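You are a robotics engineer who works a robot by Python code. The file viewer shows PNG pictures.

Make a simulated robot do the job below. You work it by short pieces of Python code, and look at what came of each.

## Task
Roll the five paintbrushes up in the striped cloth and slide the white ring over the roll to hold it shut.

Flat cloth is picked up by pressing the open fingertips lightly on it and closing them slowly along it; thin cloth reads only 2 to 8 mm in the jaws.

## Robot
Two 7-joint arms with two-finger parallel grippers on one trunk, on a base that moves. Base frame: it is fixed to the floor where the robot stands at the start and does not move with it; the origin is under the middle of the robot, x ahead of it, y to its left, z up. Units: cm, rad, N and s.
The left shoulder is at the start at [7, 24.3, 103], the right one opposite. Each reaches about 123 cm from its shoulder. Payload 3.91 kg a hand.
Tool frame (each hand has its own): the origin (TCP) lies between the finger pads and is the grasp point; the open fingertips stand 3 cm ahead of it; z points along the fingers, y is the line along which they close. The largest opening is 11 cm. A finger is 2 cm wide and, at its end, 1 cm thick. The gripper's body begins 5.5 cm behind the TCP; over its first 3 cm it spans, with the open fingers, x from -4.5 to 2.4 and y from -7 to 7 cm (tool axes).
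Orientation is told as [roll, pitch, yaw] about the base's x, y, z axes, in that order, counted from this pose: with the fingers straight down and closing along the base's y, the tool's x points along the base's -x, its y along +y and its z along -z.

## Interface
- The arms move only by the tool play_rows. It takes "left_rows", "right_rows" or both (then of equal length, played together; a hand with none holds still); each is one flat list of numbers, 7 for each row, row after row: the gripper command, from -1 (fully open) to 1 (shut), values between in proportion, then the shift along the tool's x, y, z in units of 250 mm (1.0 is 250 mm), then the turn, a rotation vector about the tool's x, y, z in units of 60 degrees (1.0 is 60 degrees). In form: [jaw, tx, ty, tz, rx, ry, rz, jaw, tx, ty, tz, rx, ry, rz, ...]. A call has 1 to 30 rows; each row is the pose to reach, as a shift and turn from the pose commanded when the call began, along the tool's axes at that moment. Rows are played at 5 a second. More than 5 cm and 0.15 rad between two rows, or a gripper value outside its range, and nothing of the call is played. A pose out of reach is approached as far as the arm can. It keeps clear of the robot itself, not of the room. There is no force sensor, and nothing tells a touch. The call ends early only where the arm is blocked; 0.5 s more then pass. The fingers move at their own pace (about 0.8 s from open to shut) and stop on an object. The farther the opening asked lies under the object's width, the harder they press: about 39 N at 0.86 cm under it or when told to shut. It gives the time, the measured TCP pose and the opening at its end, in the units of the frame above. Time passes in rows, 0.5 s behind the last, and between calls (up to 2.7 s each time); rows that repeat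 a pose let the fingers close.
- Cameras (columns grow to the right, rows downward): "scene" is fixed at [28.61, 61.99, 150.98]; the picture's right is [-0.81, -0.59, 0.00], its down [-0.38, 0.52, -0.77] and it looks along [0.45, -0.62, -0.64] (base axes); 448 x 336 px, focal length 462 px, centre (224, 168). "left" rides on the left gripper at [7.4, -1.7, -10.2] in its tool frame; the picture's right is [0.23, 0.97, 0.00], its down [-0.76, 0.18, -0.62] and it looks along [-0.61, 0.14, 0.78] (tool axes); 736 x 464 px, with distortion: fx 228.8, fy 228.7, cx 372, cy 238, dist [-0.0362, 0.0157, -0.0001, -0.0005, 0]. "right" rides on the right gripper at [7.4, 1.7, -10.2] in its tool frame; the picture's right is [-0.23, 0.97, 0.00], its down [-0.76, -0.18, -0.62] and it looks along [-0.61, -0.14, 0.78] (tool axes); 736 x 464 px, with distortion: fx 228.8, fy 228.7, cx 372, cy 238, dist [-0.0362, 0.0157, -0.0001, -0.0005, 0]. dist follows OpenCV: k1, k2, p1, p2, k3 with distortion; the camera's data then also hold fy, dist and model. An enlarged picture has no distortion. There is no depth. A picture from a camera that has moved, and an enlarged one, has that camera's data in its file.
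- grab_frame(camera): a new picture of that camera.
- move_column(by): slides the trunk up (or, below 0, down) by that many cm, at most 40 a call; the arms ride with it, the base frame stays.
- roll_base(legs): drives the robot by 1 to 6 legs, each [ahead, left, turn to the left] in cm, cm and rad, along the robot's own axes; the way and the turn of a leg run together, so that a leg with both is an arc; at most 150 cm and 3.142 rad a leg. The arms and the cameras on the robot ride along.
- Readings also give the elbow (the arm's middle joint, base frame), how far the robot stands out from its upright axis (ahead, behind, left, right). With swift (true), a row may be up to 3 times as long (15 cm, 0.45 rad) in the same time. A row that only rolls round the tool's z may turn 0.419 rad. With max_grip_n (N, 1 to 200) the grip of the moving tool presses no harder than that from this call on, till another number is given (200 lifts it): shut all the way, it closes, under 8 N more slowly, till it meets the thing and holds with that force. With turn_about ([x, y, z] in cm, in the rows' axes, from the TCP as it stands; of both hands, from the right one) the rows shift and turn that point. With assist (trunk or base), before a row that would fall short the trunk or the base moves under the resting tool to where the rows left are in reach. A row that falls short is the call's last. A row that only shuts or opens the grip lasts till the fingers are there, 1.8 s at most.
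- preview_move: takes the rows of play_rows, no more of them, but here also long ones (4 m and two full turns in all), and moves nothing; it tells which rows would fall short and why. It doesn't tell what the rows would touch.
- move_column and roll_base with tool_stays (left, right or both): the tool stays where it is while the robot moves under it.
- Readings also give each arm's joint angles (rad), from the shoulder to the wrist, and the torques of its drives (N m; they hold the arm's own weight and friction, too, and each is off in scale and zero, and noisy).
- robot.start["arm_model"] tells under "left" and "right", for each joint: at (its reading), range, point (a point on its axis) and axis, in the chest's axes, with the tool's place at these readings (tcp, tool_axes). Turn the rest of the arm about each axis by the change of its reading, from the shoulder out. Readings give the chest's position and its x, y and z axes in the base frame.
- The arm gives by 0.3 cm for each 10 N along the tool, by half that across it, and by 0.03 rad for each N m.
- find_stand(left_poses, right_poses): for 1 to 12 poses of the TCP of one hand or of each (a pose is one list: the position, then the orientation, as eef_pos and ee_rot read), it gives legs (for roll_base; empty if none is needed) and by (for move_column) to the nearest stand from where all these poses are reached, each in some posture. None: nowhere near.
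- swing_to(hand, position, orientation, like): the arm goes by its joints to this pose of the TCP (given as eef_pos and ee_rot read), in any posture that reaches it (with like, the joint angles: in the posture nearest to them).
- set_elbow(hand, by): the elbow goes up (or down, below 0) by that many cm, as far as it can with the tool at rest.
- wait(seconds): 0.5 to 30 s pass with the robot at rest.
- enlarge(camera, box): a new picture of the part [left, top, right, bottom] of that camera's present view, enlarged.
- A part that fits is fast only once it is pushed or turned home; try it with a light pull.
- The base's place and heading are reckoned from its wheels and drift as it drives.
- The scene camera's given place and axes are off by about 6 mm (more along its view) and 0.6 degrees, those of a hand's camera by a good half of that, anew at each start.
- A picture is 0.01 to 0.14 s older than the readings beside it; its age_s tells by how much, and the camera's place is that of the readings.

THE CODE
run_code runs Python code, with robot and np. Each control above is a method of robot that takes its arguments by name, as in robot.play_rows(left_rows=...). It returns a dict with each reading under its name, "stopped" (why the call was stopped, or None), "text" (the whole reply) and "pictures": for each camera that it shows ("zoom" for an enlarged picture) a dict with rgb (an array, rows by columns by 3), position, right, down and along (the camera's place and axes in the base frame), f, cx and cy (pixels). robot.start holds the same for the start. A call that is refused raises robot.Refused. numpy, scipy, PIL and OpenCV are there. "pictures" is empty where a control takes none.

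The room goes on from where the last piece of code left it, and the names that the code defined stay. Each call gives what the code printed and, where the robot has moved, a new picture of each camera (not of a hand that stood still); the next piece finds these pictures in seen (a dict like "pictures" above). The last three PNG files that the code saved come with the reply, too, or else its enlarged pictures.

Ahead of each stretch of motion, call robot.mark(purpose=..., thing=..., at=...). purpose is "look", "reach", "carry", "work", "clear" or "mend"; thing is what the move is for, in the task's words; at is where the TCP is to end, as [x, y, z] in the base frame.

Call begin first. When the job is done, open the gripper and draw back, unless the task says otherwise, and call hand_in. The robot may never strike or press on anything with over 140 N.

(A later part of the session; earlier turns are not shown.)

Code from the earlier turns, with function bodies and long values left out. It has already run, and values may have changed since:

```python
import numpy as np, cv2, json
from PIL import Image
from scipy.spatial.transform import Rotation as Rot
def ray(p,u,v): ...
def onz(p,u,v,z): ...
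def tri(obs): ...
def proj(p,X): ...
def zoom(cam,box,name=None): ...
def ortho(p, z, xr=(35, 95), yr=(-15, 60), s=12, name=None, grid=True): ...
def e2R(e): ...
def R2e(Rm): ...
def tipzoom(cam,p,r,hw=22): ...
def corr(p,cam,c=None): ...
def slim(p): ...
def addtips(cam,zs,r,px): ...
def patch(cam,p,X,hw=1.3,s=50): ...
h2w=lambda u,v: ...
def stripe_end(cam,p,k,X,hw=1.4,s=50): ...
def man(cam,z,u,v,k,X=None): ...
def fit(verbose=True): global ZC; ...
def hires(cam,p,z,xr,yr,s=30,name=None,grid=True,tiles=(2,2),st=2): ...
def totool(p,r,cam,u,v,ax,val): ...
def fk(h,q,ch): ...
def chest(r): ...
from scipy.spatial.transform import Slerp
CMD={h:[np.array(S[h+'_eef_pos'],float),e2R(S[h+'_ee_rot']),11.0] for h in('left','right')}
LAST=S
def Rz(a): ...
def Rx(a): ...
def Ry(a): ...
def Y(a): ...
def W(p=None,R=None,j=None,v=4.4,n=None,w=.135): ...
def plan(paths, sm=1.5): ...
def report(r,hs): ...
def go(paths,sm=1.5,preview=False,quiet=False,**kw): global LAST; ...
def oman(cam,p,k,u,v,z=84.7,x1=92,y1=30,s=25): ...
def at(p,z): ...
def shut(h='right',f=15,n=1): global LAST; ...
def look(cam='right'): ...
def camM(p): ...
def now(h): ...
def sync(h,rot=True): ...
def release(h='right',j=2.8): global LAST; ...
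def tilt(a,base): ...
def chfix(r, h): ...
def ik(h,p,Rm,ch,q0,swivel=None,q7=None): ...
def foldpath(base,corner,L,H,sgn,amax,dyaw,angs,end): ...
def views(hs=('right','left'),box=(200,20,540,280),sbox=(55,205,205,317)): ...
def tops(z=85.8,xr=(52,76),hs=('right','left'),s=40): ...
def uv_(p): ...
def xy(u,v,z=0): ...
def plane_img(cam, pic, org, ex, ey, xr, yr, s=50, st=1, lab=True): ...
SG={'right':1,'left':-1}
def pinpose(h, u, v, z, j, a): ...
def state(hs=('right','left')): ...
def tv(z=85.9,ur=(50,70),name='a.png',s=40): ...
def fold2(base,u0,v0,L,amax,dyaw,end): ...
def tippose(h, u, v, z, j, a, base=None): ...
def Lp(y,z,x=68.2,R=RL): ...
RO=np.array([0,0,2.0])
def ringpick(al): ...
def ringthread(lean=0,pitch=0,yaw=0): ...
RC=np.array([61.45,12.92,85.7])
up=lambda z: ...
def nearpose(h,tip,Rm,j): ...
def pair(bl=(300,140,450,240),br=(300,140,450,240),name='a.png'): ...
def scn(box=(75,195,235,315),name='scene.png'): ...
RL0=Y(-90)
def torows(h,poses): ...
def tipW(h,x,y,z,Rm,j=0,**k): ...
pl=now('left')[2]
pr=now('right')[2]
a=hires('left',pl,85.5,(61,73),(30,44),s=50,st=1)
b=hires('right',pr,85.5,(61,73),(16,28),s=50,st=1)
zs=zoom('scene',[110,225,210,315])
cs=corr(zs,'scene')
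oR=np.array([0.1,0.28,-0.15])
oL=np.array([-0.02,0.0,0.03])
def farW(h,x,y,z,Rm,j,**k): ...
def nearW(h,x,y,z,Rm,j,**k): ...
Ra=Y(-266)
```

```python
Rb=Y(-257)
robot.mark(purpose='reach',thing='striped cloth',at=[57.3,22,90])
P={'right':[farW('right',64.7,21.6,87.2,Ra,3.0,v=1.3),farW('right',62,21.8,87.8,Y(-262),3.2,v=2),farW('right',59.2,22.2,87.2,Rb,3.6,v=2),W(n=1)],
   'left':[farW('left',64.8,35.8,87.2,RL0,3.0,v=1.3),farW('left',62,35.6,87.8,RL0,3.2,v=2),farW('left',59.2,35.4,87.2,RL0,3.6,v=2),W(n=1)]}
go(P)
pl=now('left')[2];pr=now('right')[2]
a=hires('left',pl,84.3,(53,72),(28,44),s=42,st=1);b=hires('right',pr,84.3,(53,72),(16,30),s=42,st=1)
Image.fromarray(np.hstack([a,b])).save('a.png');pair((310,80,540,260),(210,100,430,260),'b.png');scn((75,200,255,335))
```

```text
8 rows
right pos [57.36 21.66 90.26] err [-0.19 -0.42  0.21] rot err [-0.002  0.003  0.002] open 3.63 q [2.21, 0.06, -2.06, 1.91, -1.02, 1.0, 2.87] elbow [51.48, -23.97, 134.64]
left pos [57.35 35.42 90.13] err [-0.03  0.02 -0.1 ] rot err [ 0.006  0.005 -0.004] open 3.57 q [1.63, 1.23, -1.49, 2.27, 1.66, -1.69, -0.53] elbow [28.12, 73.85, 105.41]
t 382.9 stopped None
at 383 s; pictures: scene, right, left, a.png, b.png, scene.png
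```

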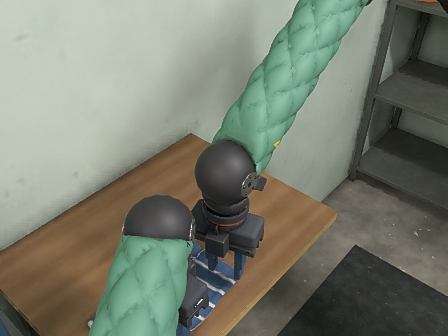

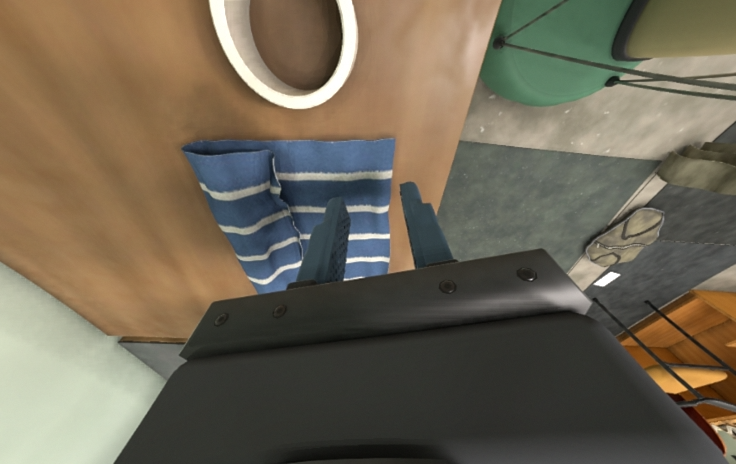

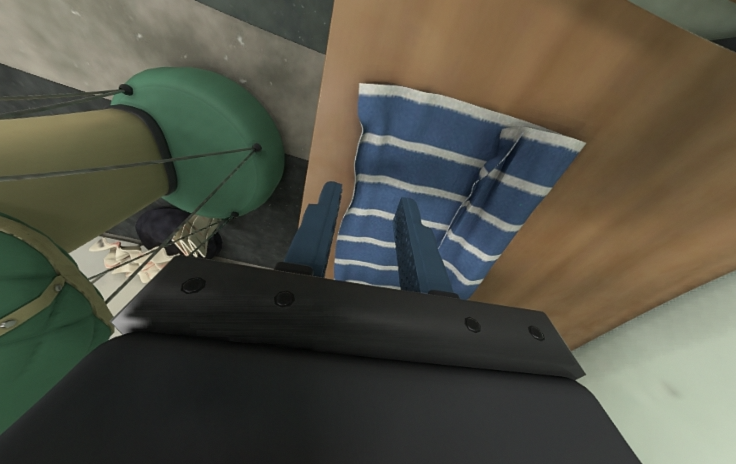

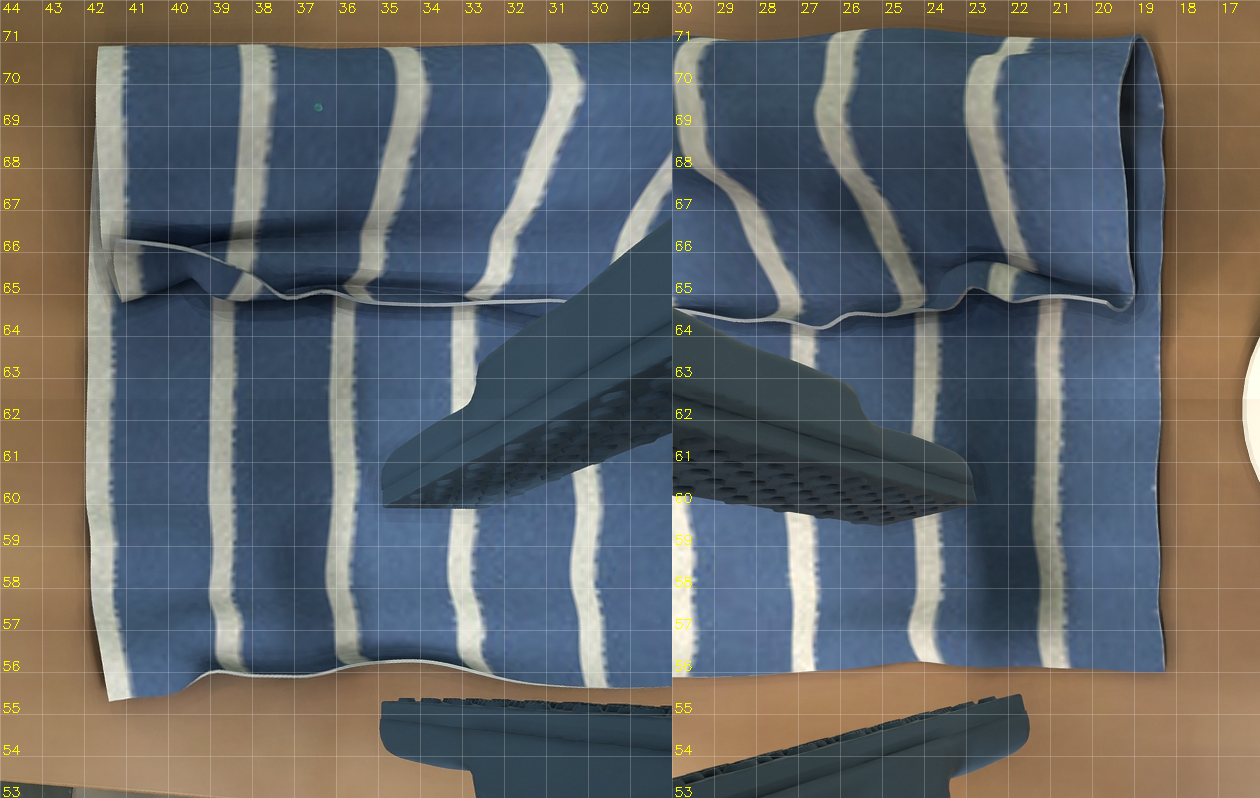

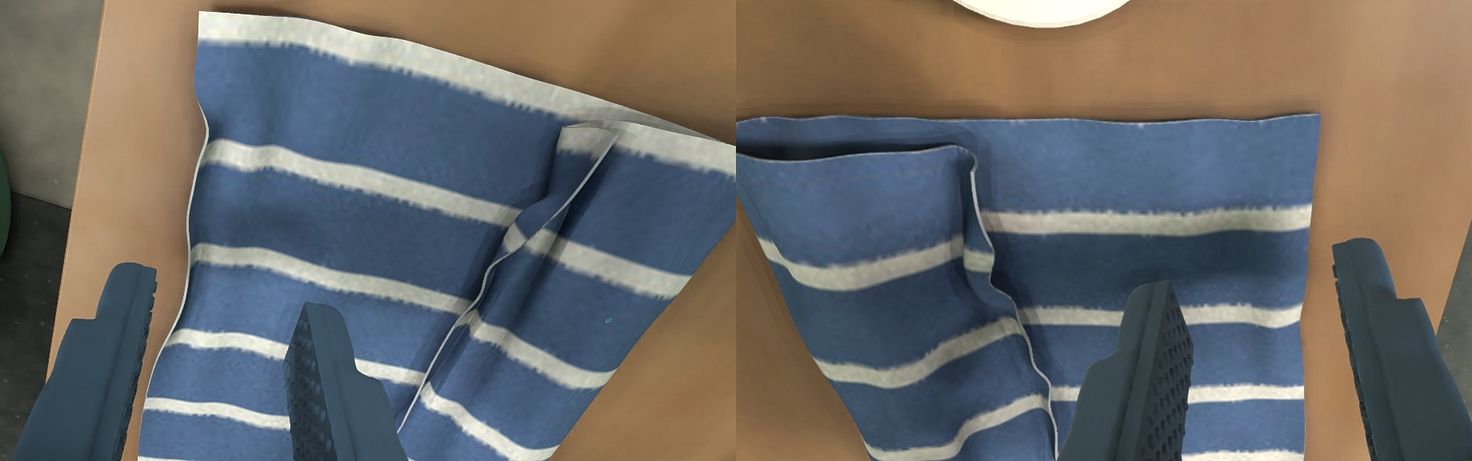

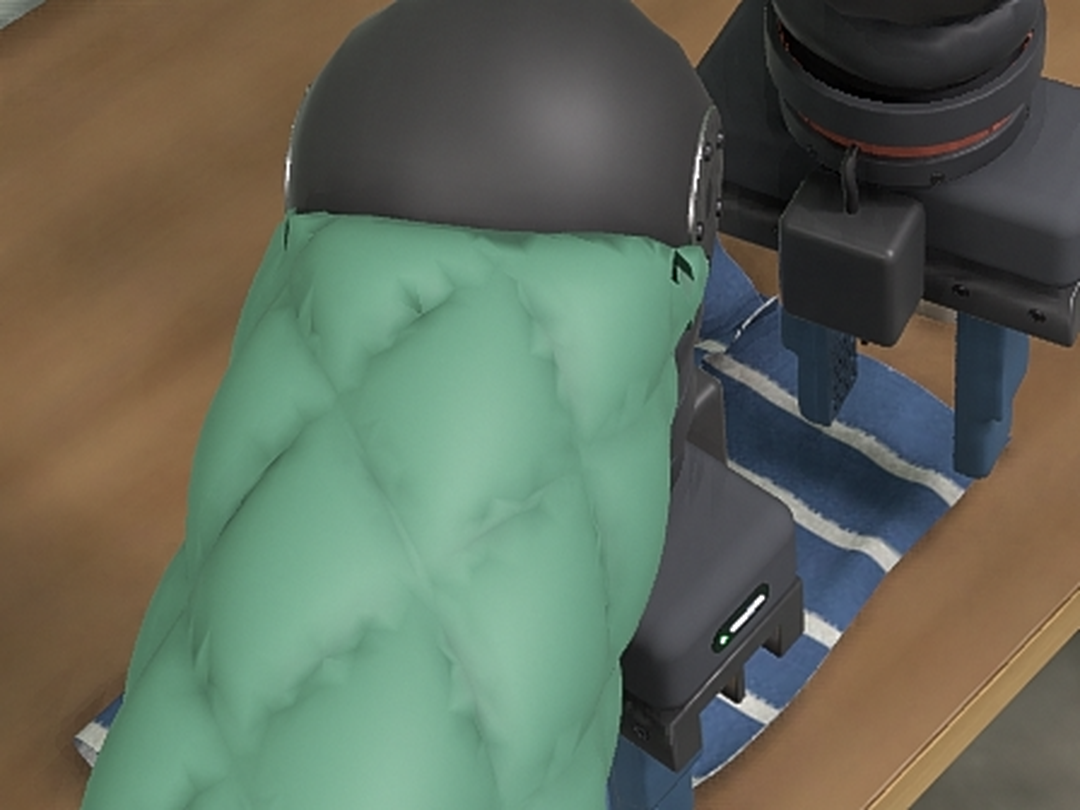

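```python
oR=np.array([0.15,0.35,-0.2]);oL=np.array([0.02,0.0,0.06])
Rb2=Ry(-4)@Y(-257);Lb2=Ry(-4)@RL0
robot.mark(purpose='reach',thing='striped cloth',at=[57.3,23.5,87.1])
P={'right':[farW('right',57.6,23.7,85.6,Rb2,2.6,v=1.5),farW('right',57.6,23.7,84.15,Rb2,2.6,v=.7),W(n=1),farW('right',57.5,23.7,84.12,Rb2,0.3,n=7)],
   'left':[farW('left',57.4,36.5,85.6,Lb2,2.8,v=1.5),farW('left',57.4,36.5,84.17,Lb2,2.8,v=.7),W(n=1),farW('left',57.3,36.5,84.14,Lb2,0.3,n=7)]}
go(P,sm=1.0,max_grip_n=15)
shut(['right','left'],15)
pair((300,100,450,240),(290,110,450,240))
```

```text
13 rows
right pos [57.18 23.63 87.1 ] err [-0.11 -0.39  0.2 ] rot err [ 0.    -0.003  0.003] open 0.45 q [2.22, -0.02, -2.11, 1.91, -1.11, 0.91, 2.96] elbow [51.29, -20.11, 134.93]
left pos [56.96 36.27 87.11] err [-0.   -0.23 -0.07] rot err [ 0.004 -0.001 -0.005] open 0.26 q [1.58, 1.28, -1.51, 2.31, 1.54, -1.61, -0.55] elbow [26.19, 74.8, 104.14]
t 388.0 stopped None
right pos [57.19 23.59 87.11] err [-0.1  -0.43  0.21] rot err [-0.001 -0.     0.003] open 0.18 q [2.22, -0.02, -2.1, 1.91, -1.11, 0.92, 2.96] elbow [51.35, -20.1, 134.7]
left pos [56.96 36.29 87.13] err [-0.   -0.21 -0.05] rot err [ 0.004 -0.001 -0.005] open 0.17 q [1.58, 1.28, -1.5, 2.31, 1.54, -1.6, -0.55] elbow [26.08, 74.96, 104.25]
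t 389.1 stopped None
at 389 s; pictures: scene, right, left, a.png
```

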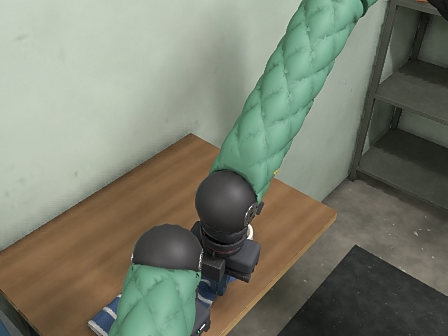

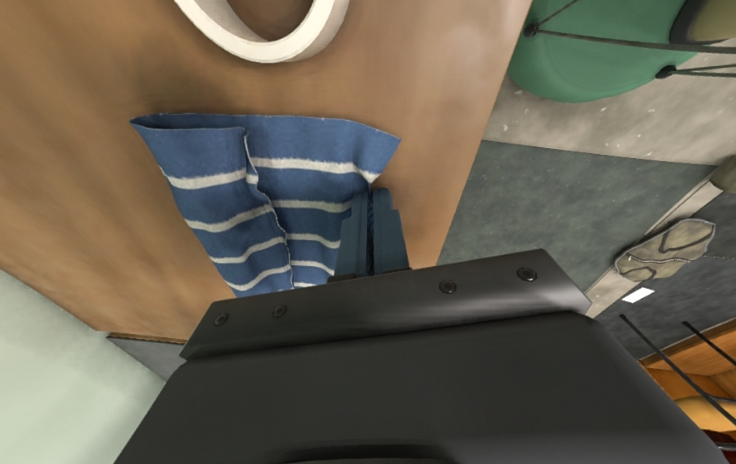

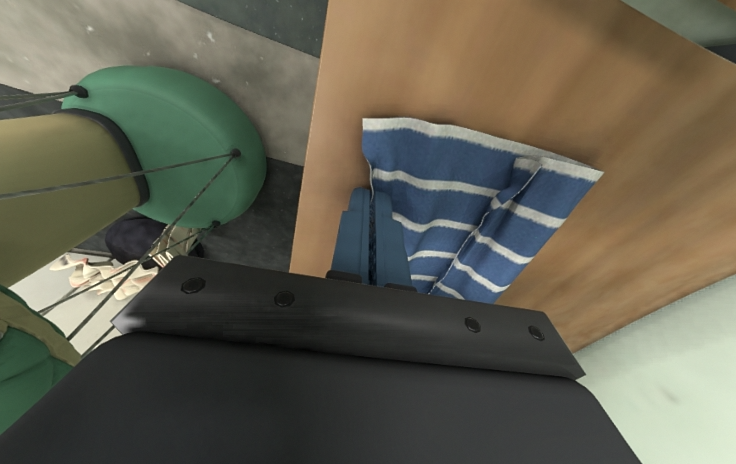

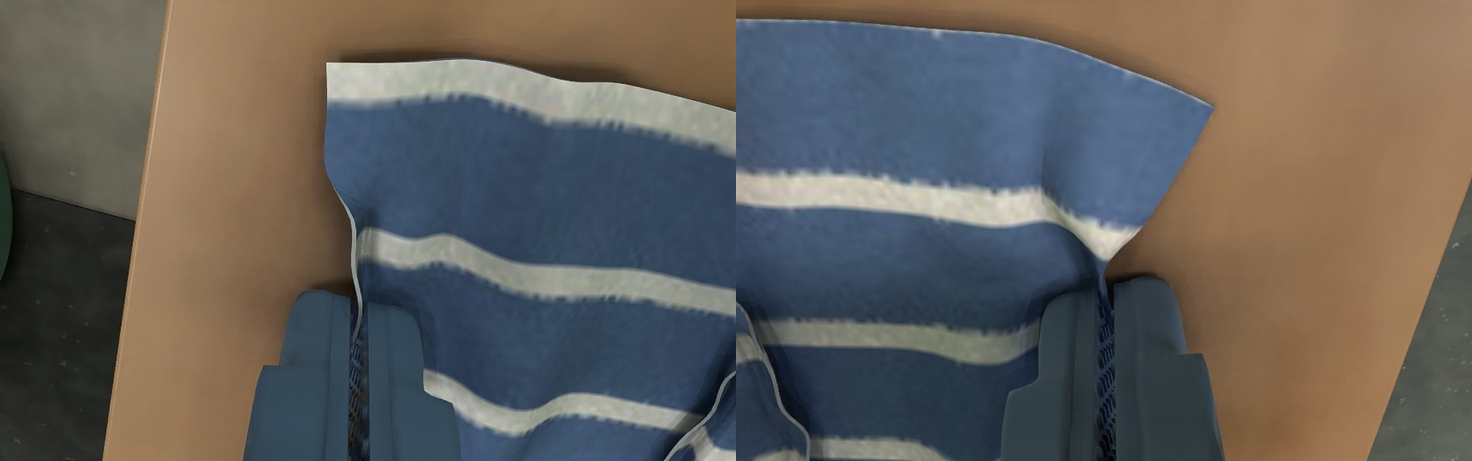

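```python
oR=np.array([0.1,0.3,-0.2])
path=[(58.2,86.4,-3,0),(60.0,89.4,0,.2),(62.7,91.2,4,.45),(65.5,91.8,9,.7),(68.3,91.3,15,.9),(70.1,90.0,21,1),(71.1,88.4,26,1),(71.3,87.4,28,1)]
robot.mark(purpose='work',thing='striped cloth',at=[72.7,23.5,90])
P={'right':[tipW('right',x+.1,23.6-.3*f,z,Ry(a)@Y(-257-12*f),v=1.2,w=.1) for x,z,a,f in path]+[W(n=1)],
   'left':[tipW('left',x,36.4+.2*f,z,Ry(a)@RL0,v=1.2,w=.1) for x,z,a,f in path]+[W(n=1)]}
go(P)
pair((270,80,450,240),(290,90,470,240));scn((75,200,235,320))
```

```text
21 rows
right pos [72.93 23.41 90.14] err [ 0.02 -0.19  0.29] rot err [ 0.002 -0.001  0.005] open 0.18 q [1.93, 0.01, -2.01, 1.32, -0.65, 1.47, 2.61] elbow [58.06, -21.81, 121.25]
left pos [72.78 36.3  89.95] err [ 0.05 -0.3  -0.16] rot err [ 0.003  0.003 -0.001] open 0.17 q [1.75, 0.93, -1.74, 1.7, 2.0, -1.9, -0.76] elbow [41.94, 65.58, 109.6]
t 393.8 stopped None
at 394 s; pictures: scene, right, left, a.png, scene.png
```

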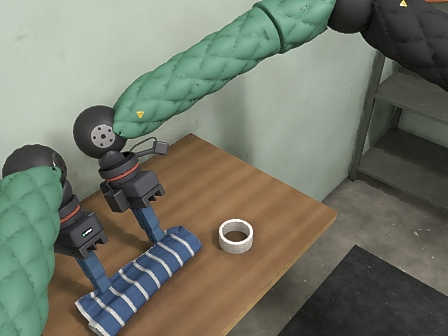

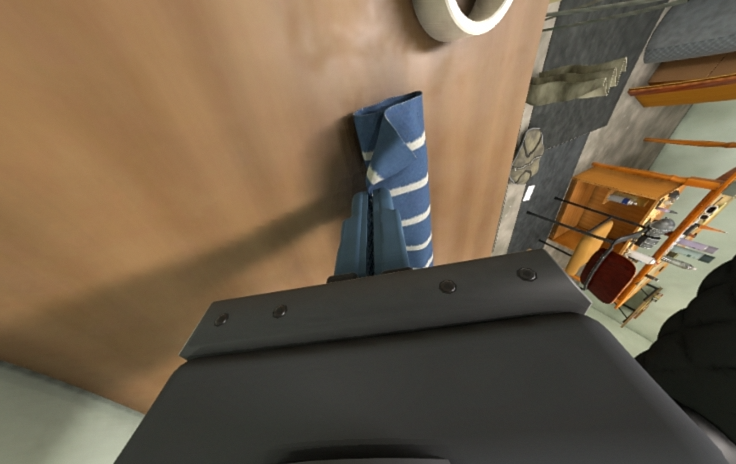

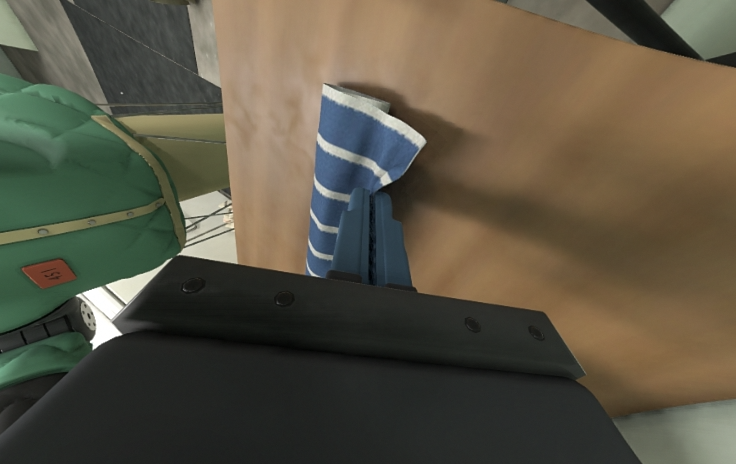

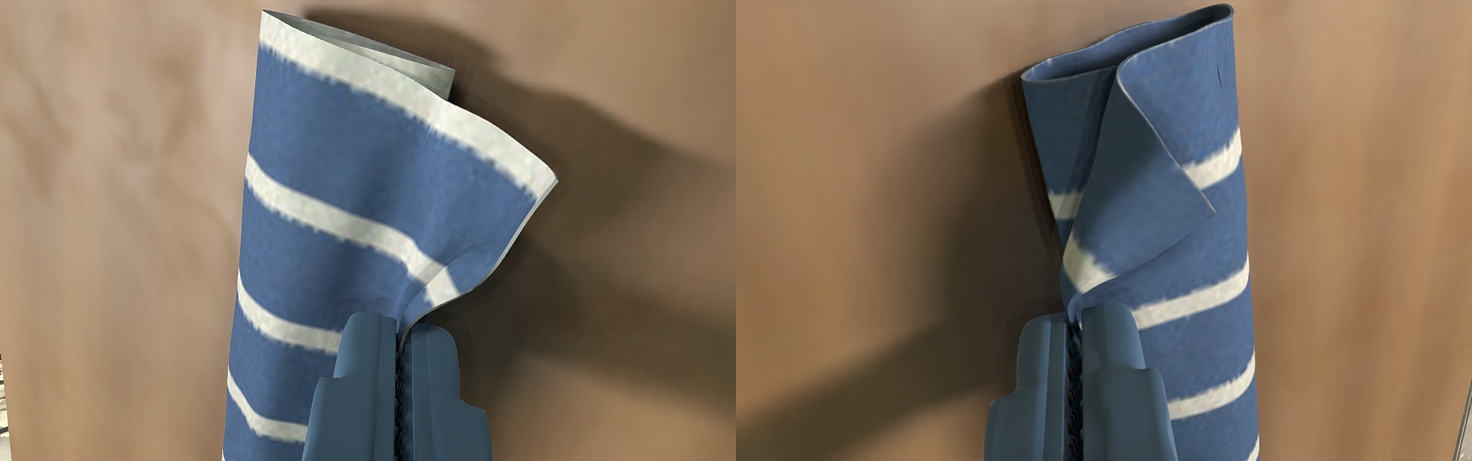

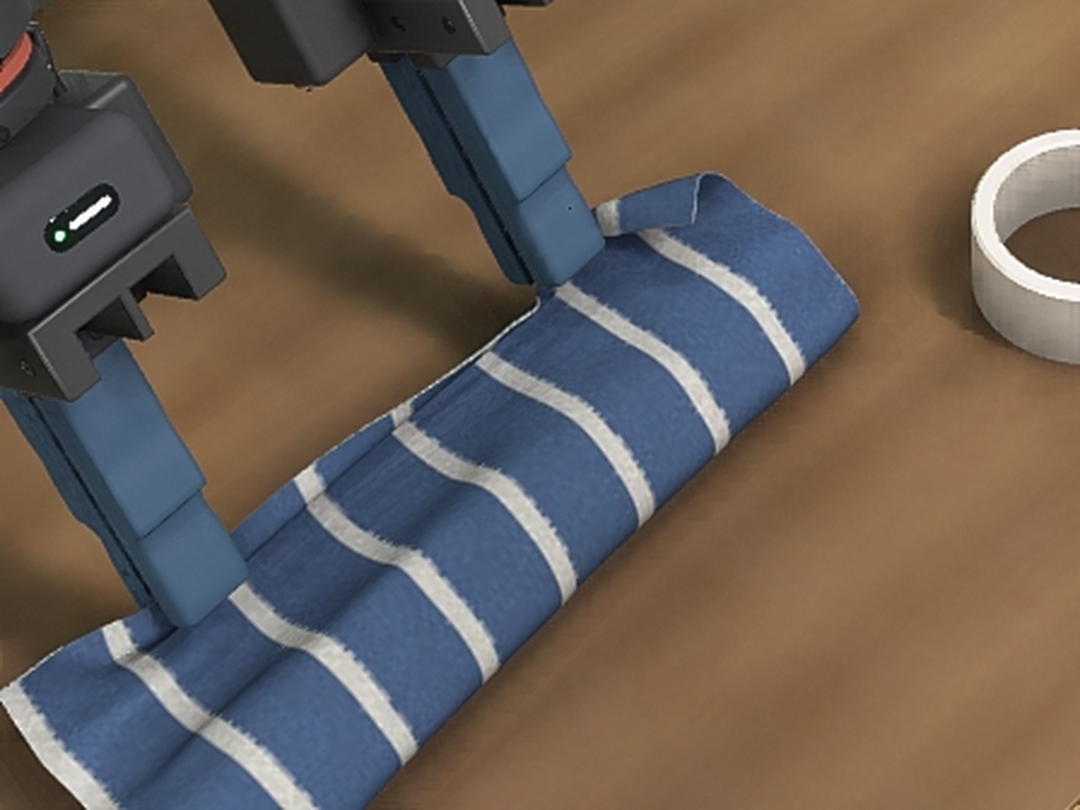

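```python
pl=now('left')[2];pr=now('right')[2]
a=hires('left',pl,85.3,(62,75),(30,44),s=50,st=1);b=hires('right',pr,85.3,(62,75),(16,29),s=50,st=1)
Image.fromarray(np.hstack([a,b])).save('a.png')
zr=zoom('right',[335,80,445,170]);zs=zoom('scene',[150,212,214,260]);Image.fromarray(zr['rgb']).save('b.png');Image.fromarray(up(zs)).save('c.png')
c=corr(robot.grab_frame(camera='scene')['pictures']['scene'],'scene')
for u,v in [(858,312),(797,383),(720,454),(643,526),(566,602),(487,680),(405,762)]: print(onz(c,75+u/6.75-.43,200+v/6.75-.43,84.7).round(2))
print(pr['position'],pl['position'])
```

```text
[65.46 18.12 84.7 ]
[65.24 21.05 84.7 ]
[65.36 24.1  84.7 ]
[65.47 27.04 84.7 ]
[65.48 29.95 84.7 ]
[65.5 32.8 84.7]
[65.49 35.65 84.7 ]
[76.32 16.12 99.82] [75.78 43.84 99.91]
at 394 s; pictures: a.png, b.png, c.png
```

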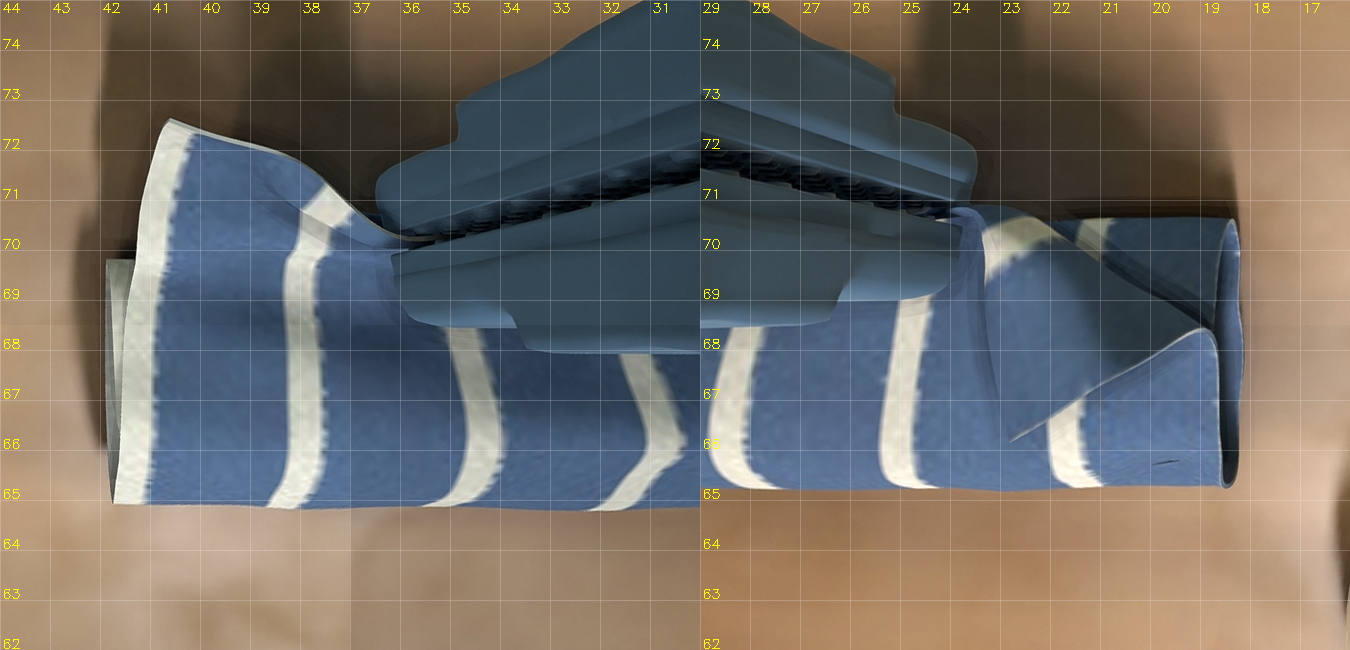

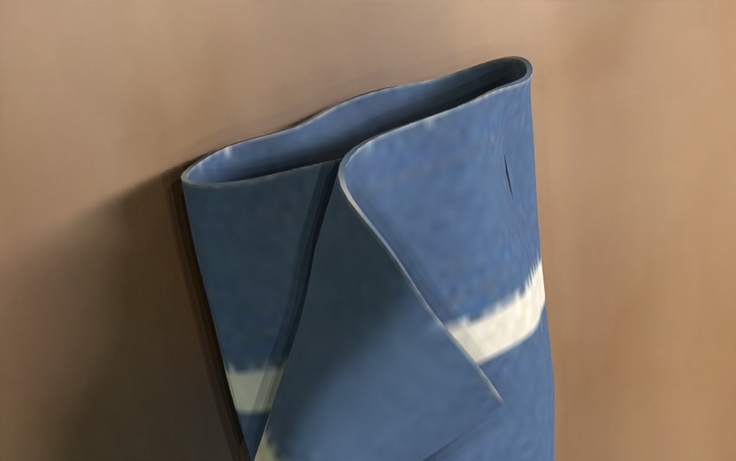

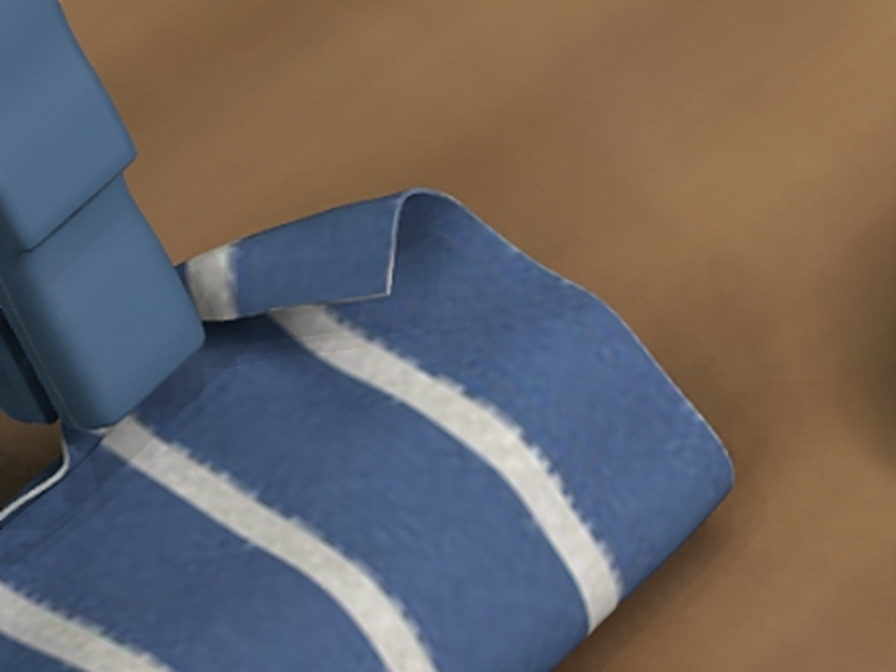

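```python
oR=np.array([0.03,0.22,-0.25]);oL=np.array([-0.03,0.22,0.12])
RR=lambda a:Ry(a)@Y(-269); LL=lambda a:Ry(a)@RL0
robot.mark(purpose='work',thing='striped cloth',at=[72.6,23.2,87.6])
go({'right':[nearW('right',71.35,23.3,87.45,RR(28),1.8,n=3),nearW('right',72.0,23.2,87.0,RR(20),2.0,n=2),nearW('right',71.9,23.1,84.7,RR(8),2.0,n=4),nearW('right',71.3,23.1,84.55,RR(8),2.0,n=2),W(n=1)],
    'left':[nearW('left',71.25,36.6,87.45,LL(28),1.8,n=3),nearW('left',71.9,36.8,87.0,LL(20),2.0,n=2),nearW('left',71.7,37.0,84.7,LL(8),2.0,n=4),nearW('left',71.2,37.0,84.55,LL(8),2.0,n=2),W(n=1)]},sm=1.0)
pair((250,80,430,240),(310,90,490,240));scn((75,200,235,320))
```

```text
13 rows
right pos [72.69 23.14 87.46] err [-0.05 -0.2   0.33] rot err [ 0.002 -0.006  0.008] open 1.98 q [2.03, 0.02, -2.09, 1.51, -0.89, 1.17, 2.73] elbow [56.33, -22.0, 126.53]
left pos [72.58 37.09 87.39] err [ 0.   -0.13 -0.11] rot err [ 0.     0.001 -0.   ] open 1.98 q [1.75, 1.03, -1.73, 1.86, 1.74, -1.65, -0.74] elbow [37.3, 69.06, 108.66]
t 396.7 stopped None
at 397 s; pictures: scene, right, left, a.png, scene.png
```

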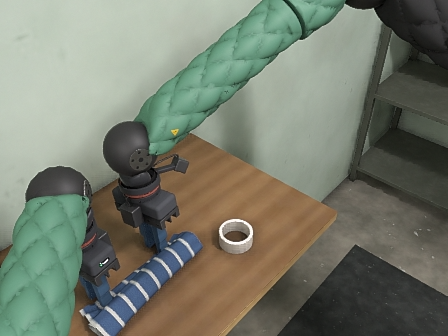

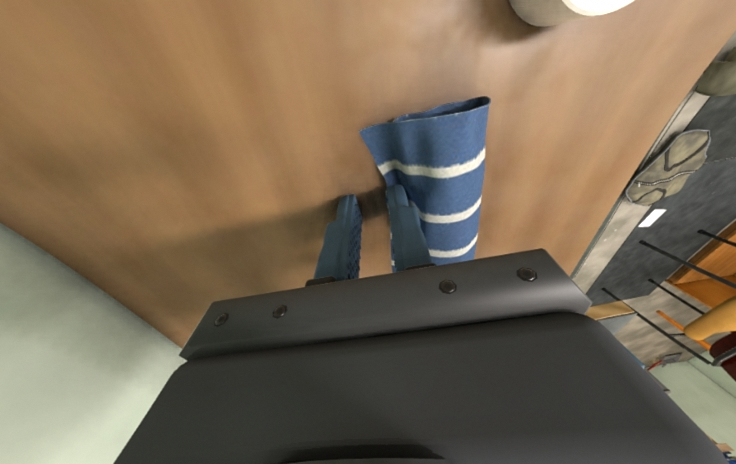

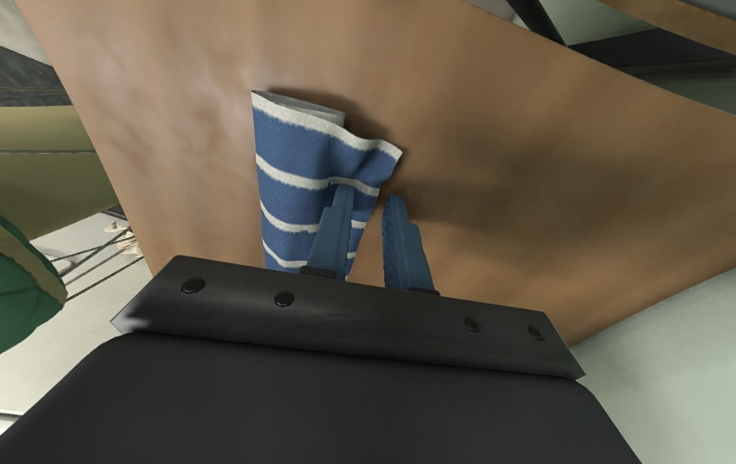

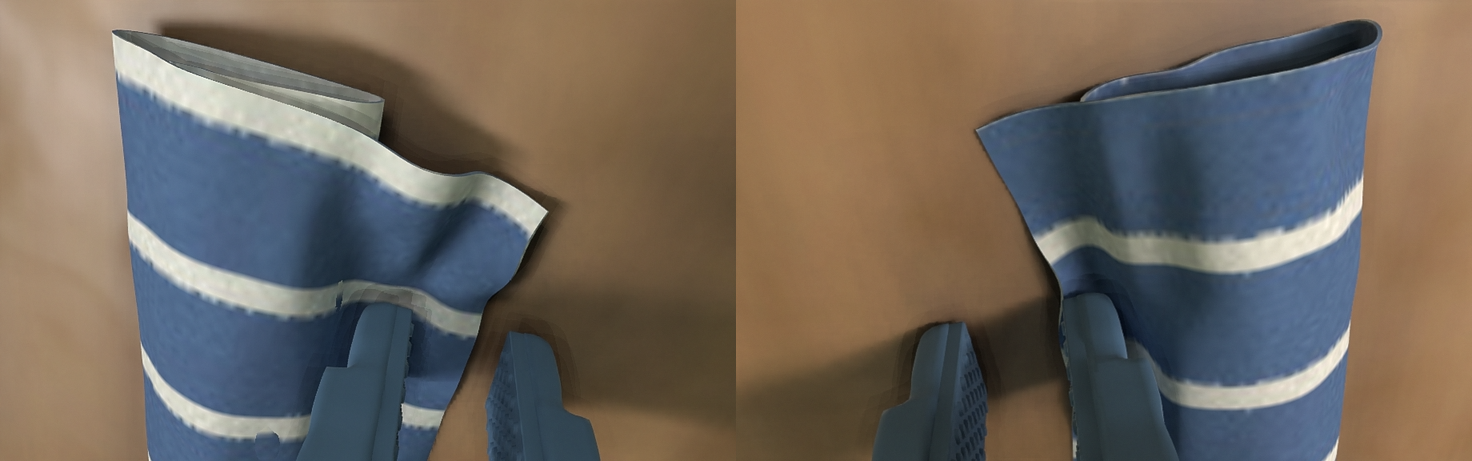

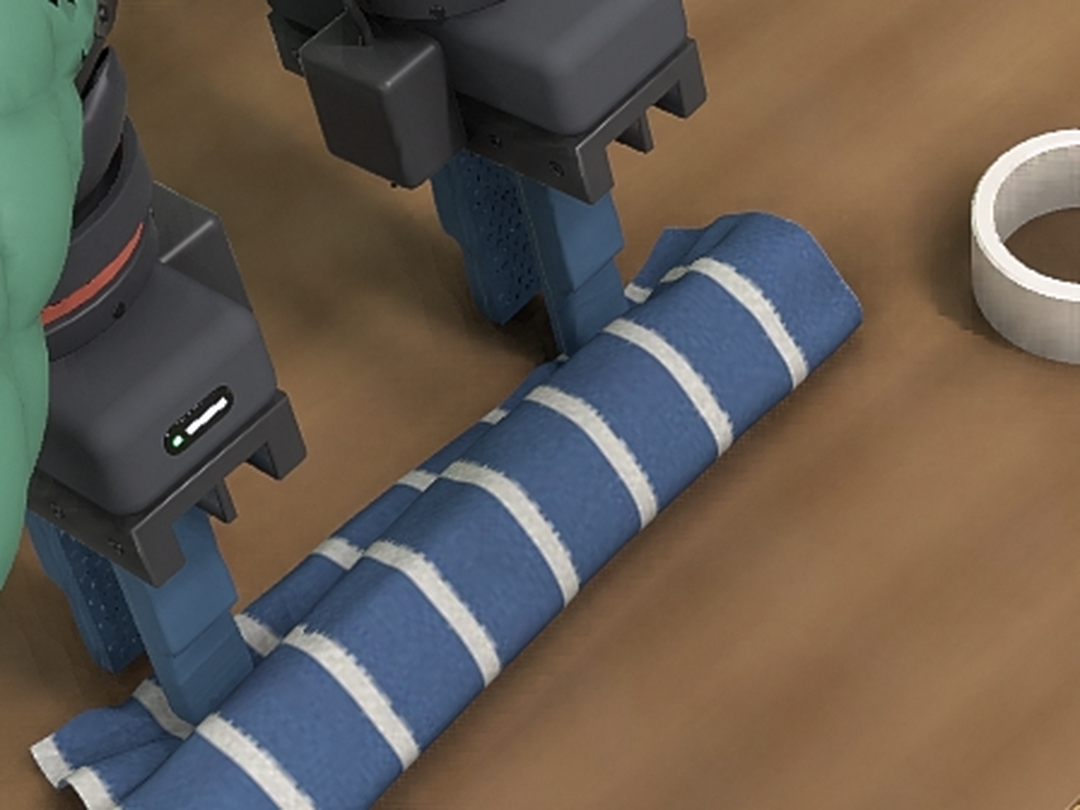

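```python
pl=now('left')[2];pr=now('right')[2]
a=hires('left',pl,84.8,(63,75),(29,44),s=50,st=1);b=hires('right',pr,84.8,(63,75),(16,30),s=50,st=1)
Image.fromarray(np.hstack([a,b])).save('a.png')
zs=zoom('scene',[70,215,214,335]);Image.fromarray(zs['rgb']).resize((1200,900),Image.LANCZOS).save('c.png')
print(pr['position'],pl['position'])
```

```text
[72.59 15.64 97.62] [72.26 44.57 97.84]
at 397 s; pictures: a.png, c.png
```

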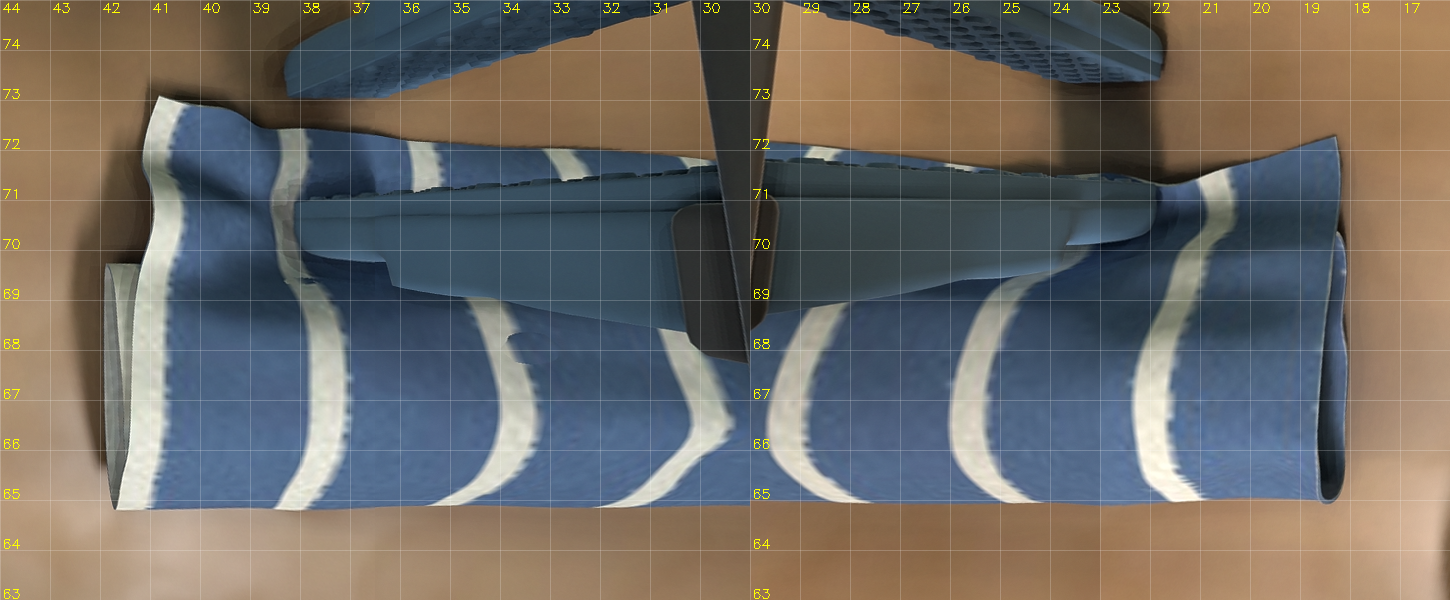

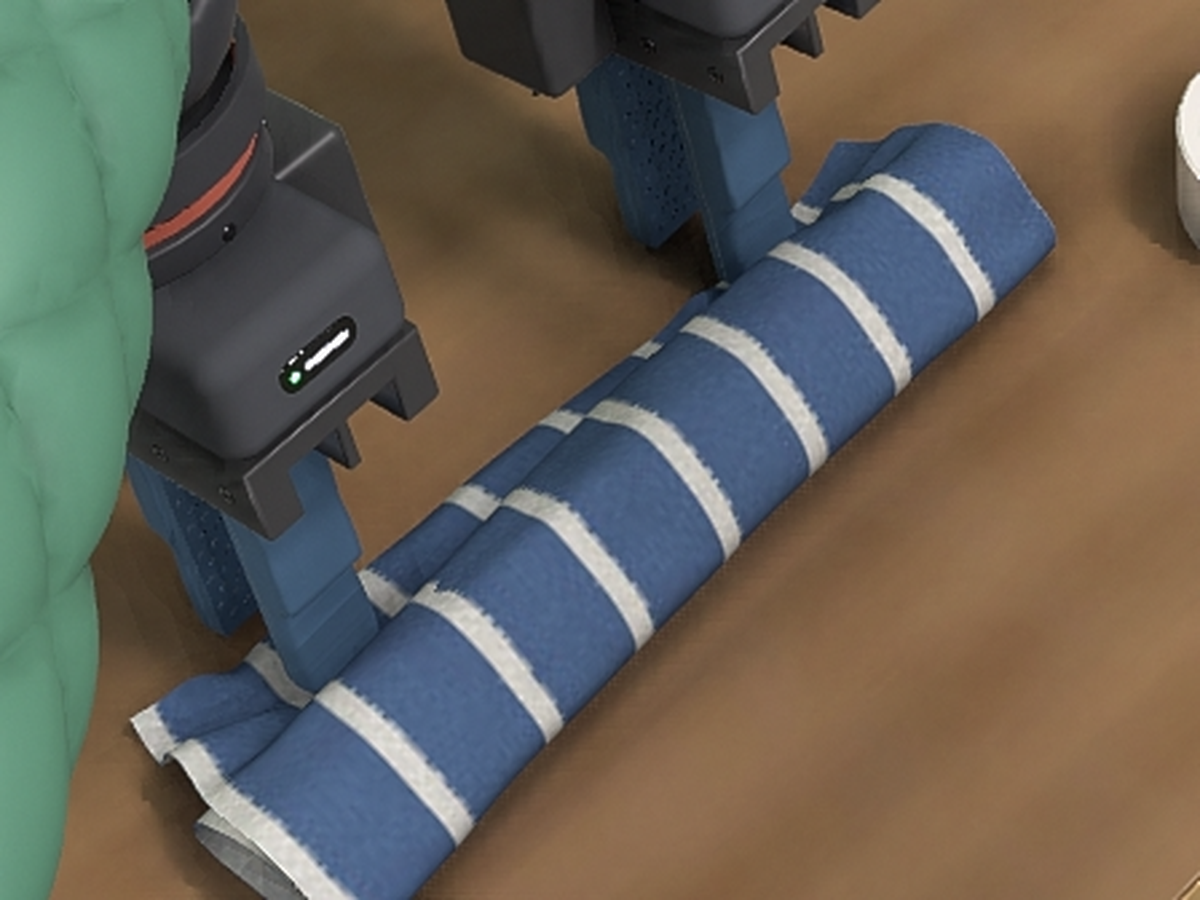

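```python
print(ringpick(0).round(2),ringthread(0,0,0).round(2),RC,RO)
print(LAST['text'][:1500])
```

```text
[[ 0.57  0.    0.82]
 [ 0.   -1.    0.  ]
 [ 0.82  0.   -0.57]] [[ 0.   -1.    0.  ]
 [-0.82 -0.    0.57]
 [-0.57 -0.   -0.82]] [61.45 12.92 85.7 ] [0. 0. 2.]
t: 396.7
left_eef_pos: [72.58, 37.09, 87.39]
left_ee_rot: [-0.141, 0.0, -1.571]
left_opening: 1.98
left_joint angles: [1.751, 1.033, -1.728, 1.864, 1.74, -1.649, -0.745]
left_joint torques: [37.55, -5.31, 18.19, 1.06, 0.35, -0.35, 0.29]
left_elbow: [37.3, 69.06, 108.66]
right_eef_pos: [72.69, 23.14, 87.46]
right_ee_rot: [0.134, -0.004, 1.596]
right_opening: 1.98
right_joint angles: [2.032, 0.017, -2.094, 1.508, -0.89, 1.169, 2.731]
right_joint torques: [48.23, 6.65, 13.82, -7.74, 0.48, 0.03, 0.19]
right_elbow: [56.33, -22.0, 126.53]
left joints allow a turn about the tool's z of: [2.094, -3.84]
right joints allow a turn about the tool's z of: [0.698, -5.934]
trunk travel left (down, up): [-48.2, 45.8]
robot x, y, heading: [-0.15, -0.31, 0.001]
stands out: [81.5, 27.0, 79.9, 30.2]
chest position: [1.11, 2.2, 103.94]
chest axes: [[0.9999, -0.0002, -0.0101], [0.0, 0.9998, -0.0216], [0.0101, 0.0216, 0.9997]]
at 397 s; pictures: none, as the robot has not moved
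```

```python
RPk=ringpick(0);pRk=RC-RPk@RO
RH=Rx(-30)@RL0
def slerp(A,B,t): return Slerp([0,1],Rot.from_matrix([A,B]))([t])[0].as_matrix()
pH=np.array([67.55,23.0,85.0])-RH@np.array([0,0,3.])+np.array([-0.02,0.15,0.08])
R0_=CMD['right'][1];L0_=CMD['left'][1]
P={'right':[W(CMD['right'][0]+[0.8,0,1.0],R0_,2.0,n=2),W(CMD['right'][0]+[0.3,-1,5.5],R0_,3,n=2),W(np.array([64,14,95.]),slerp(R0_,RPk,.45),6,w=.14),W(pRk-RPk[:,2]*5+[0,0,1.5],RPk,8.2,w=.14),W(pRk,RPk,8.2,v=1.5),W(n=1)],
   'left':[W(CMD['left'][0]+[0.8,0,1.0],L0_,2.0,n=2),W(CMD['left'][0]+[0.3,0,5.0],L0_,3,n=2),W(np.array([69.5,34,93.]),slerp(L0_,RH,.5),6.2,n=4),W(pH-RH[:,2]*4.5+[0.1,0,0],RH,6.2,n=4),W(pH,RH,6.2,v=1.1),W(n=1)]}
go(P,preview=True)
```

```text
24 rows: every row is in reach
at 397 s; pictures: scene
```

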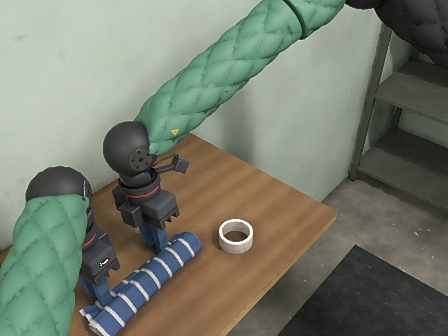

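```python
robot.mark(purpose='reach',thing='white ring',at=list(pRk))
go(P)
print(now('left')[0],now('right')[0])
pair((270,90,490,280),(250,110,490,280));scn((110,195,270,315))
```

```text
24 rows
right pos [59.73 12.52 87.19] err [-0.08 -0.4   0.34] rot err [ 0.001 -0.     0.004] open 8.17 q [2.27, -0.0, -2.24, 2.28, -2.25, 1.27, 2.49] elbow [49.81, -21.14, 136.71]
left pos [67.29 24.53 87.69] err [-0.24 -0.12  0.01] rot err [ 0.007 -0.003 -0.006] open 6.2 q [1.64, 1.09, -1.62, 2.06, 1.9, -1.16, -0.68] elbow [35.21, 70.25, 105.52]
t 402.1 stopped None
[67.4947296  24.38326058 87.71825443] [59.95148579 12.47491889 87.16181531]
at 403 s; pictures: scene, right, left, a.png, scene.png
```

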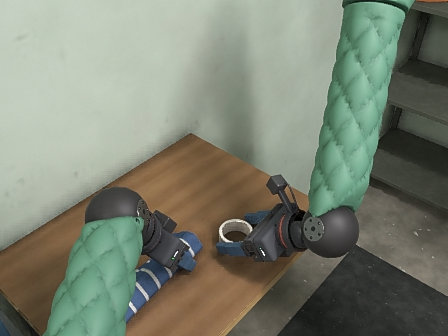

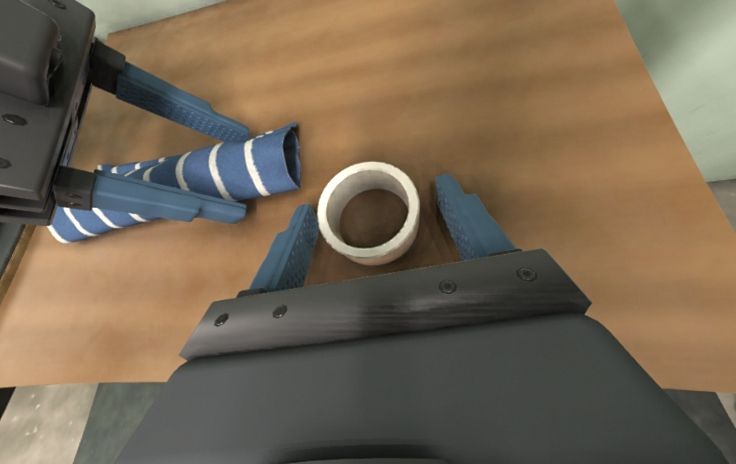

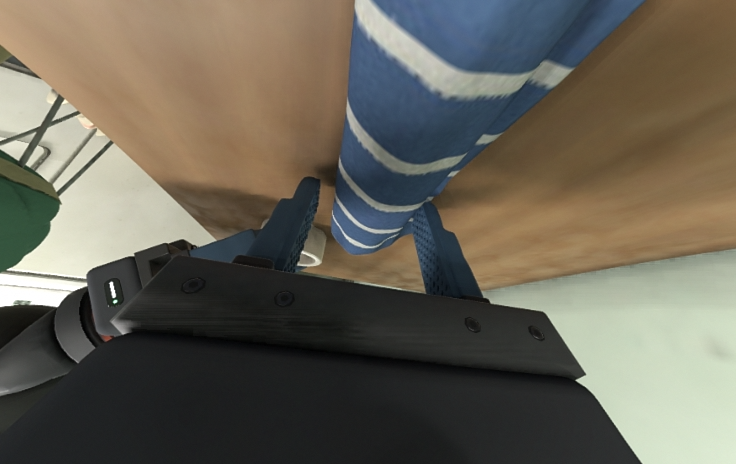

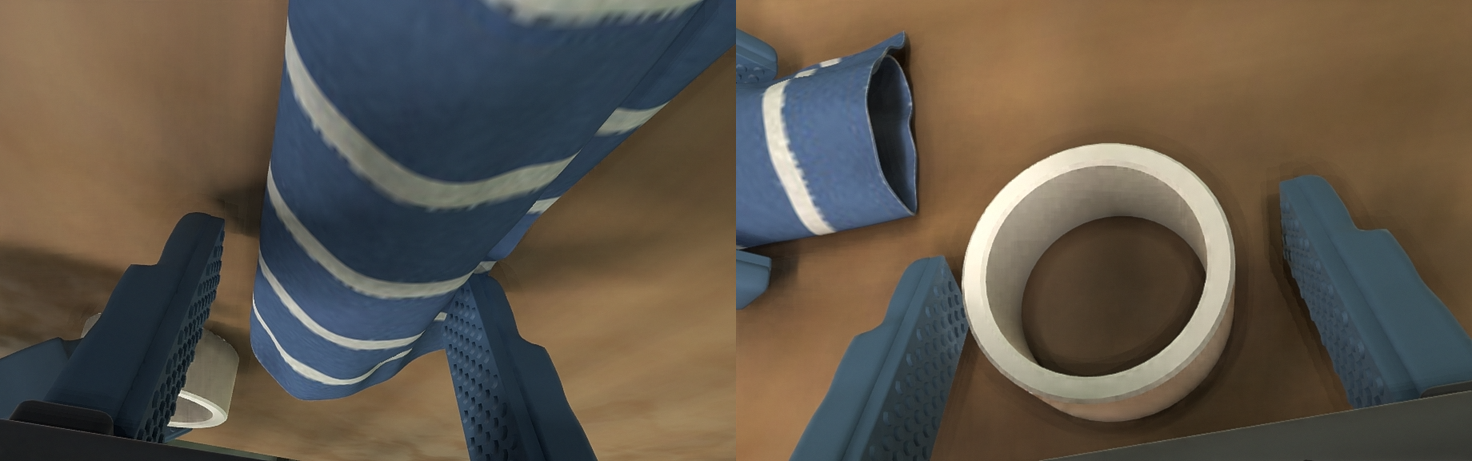

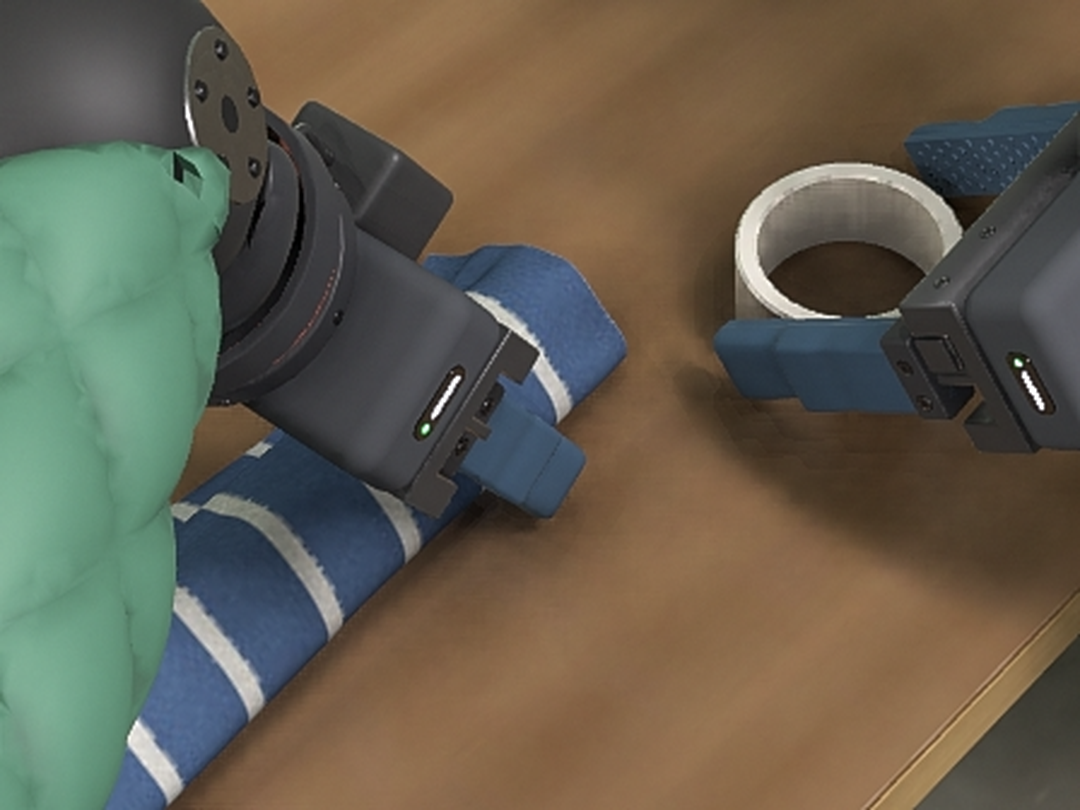

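```python
go({'right':[W(CMD['right'][0]+[0,0.42,-.28],RPk,7.0,n=2),W(n=1)]},sm=1.0,quiet=True)
shut('right',20)
robot.mark(purpose='reach',thing='striped cloth roll',at=list(CMD['left'][0]+[-.15,0,0]))
go({'left':[W(CMD['left'][0]+[-.12,0,0],RH,4.3,n=7),W(n=2)]},sm=1.0,max_grip_n=3)
print(now('left')[0],now('right')[0])
pair((300,130,470,270),(190,100,350,230));scn((110,195,270,315))
```

```text
right pos [59.79 13.05 86.9 ] err [-0.02 -0.29  0.33] rot err [ 0.005 -0.     0.003] open 6.28 q [2.26, -0.01, -2.24, 2.27, -2.25, 1.28, 2.5] elbow [50.42, -21.05, 136.21]
t 404.4 stopped None
10 rows
left pos [67.38 24.43 87.5 ] err [-0.03 -0.22 -0.18] rot err [-0.002  0.    -0.003] open 4.32 q [1.63, 1.1, -1.61, 2.06, 1.9, -1.16, -0.68] elbow [34.76, 70.58, 105.29]
t 407.3 stopped None
[67.25093022 24.69067615 87.70173186] [59.84805453 13.14713145 86.79822376]
at 407 s; pictures: scene, right, left, a.png, scene.png
```

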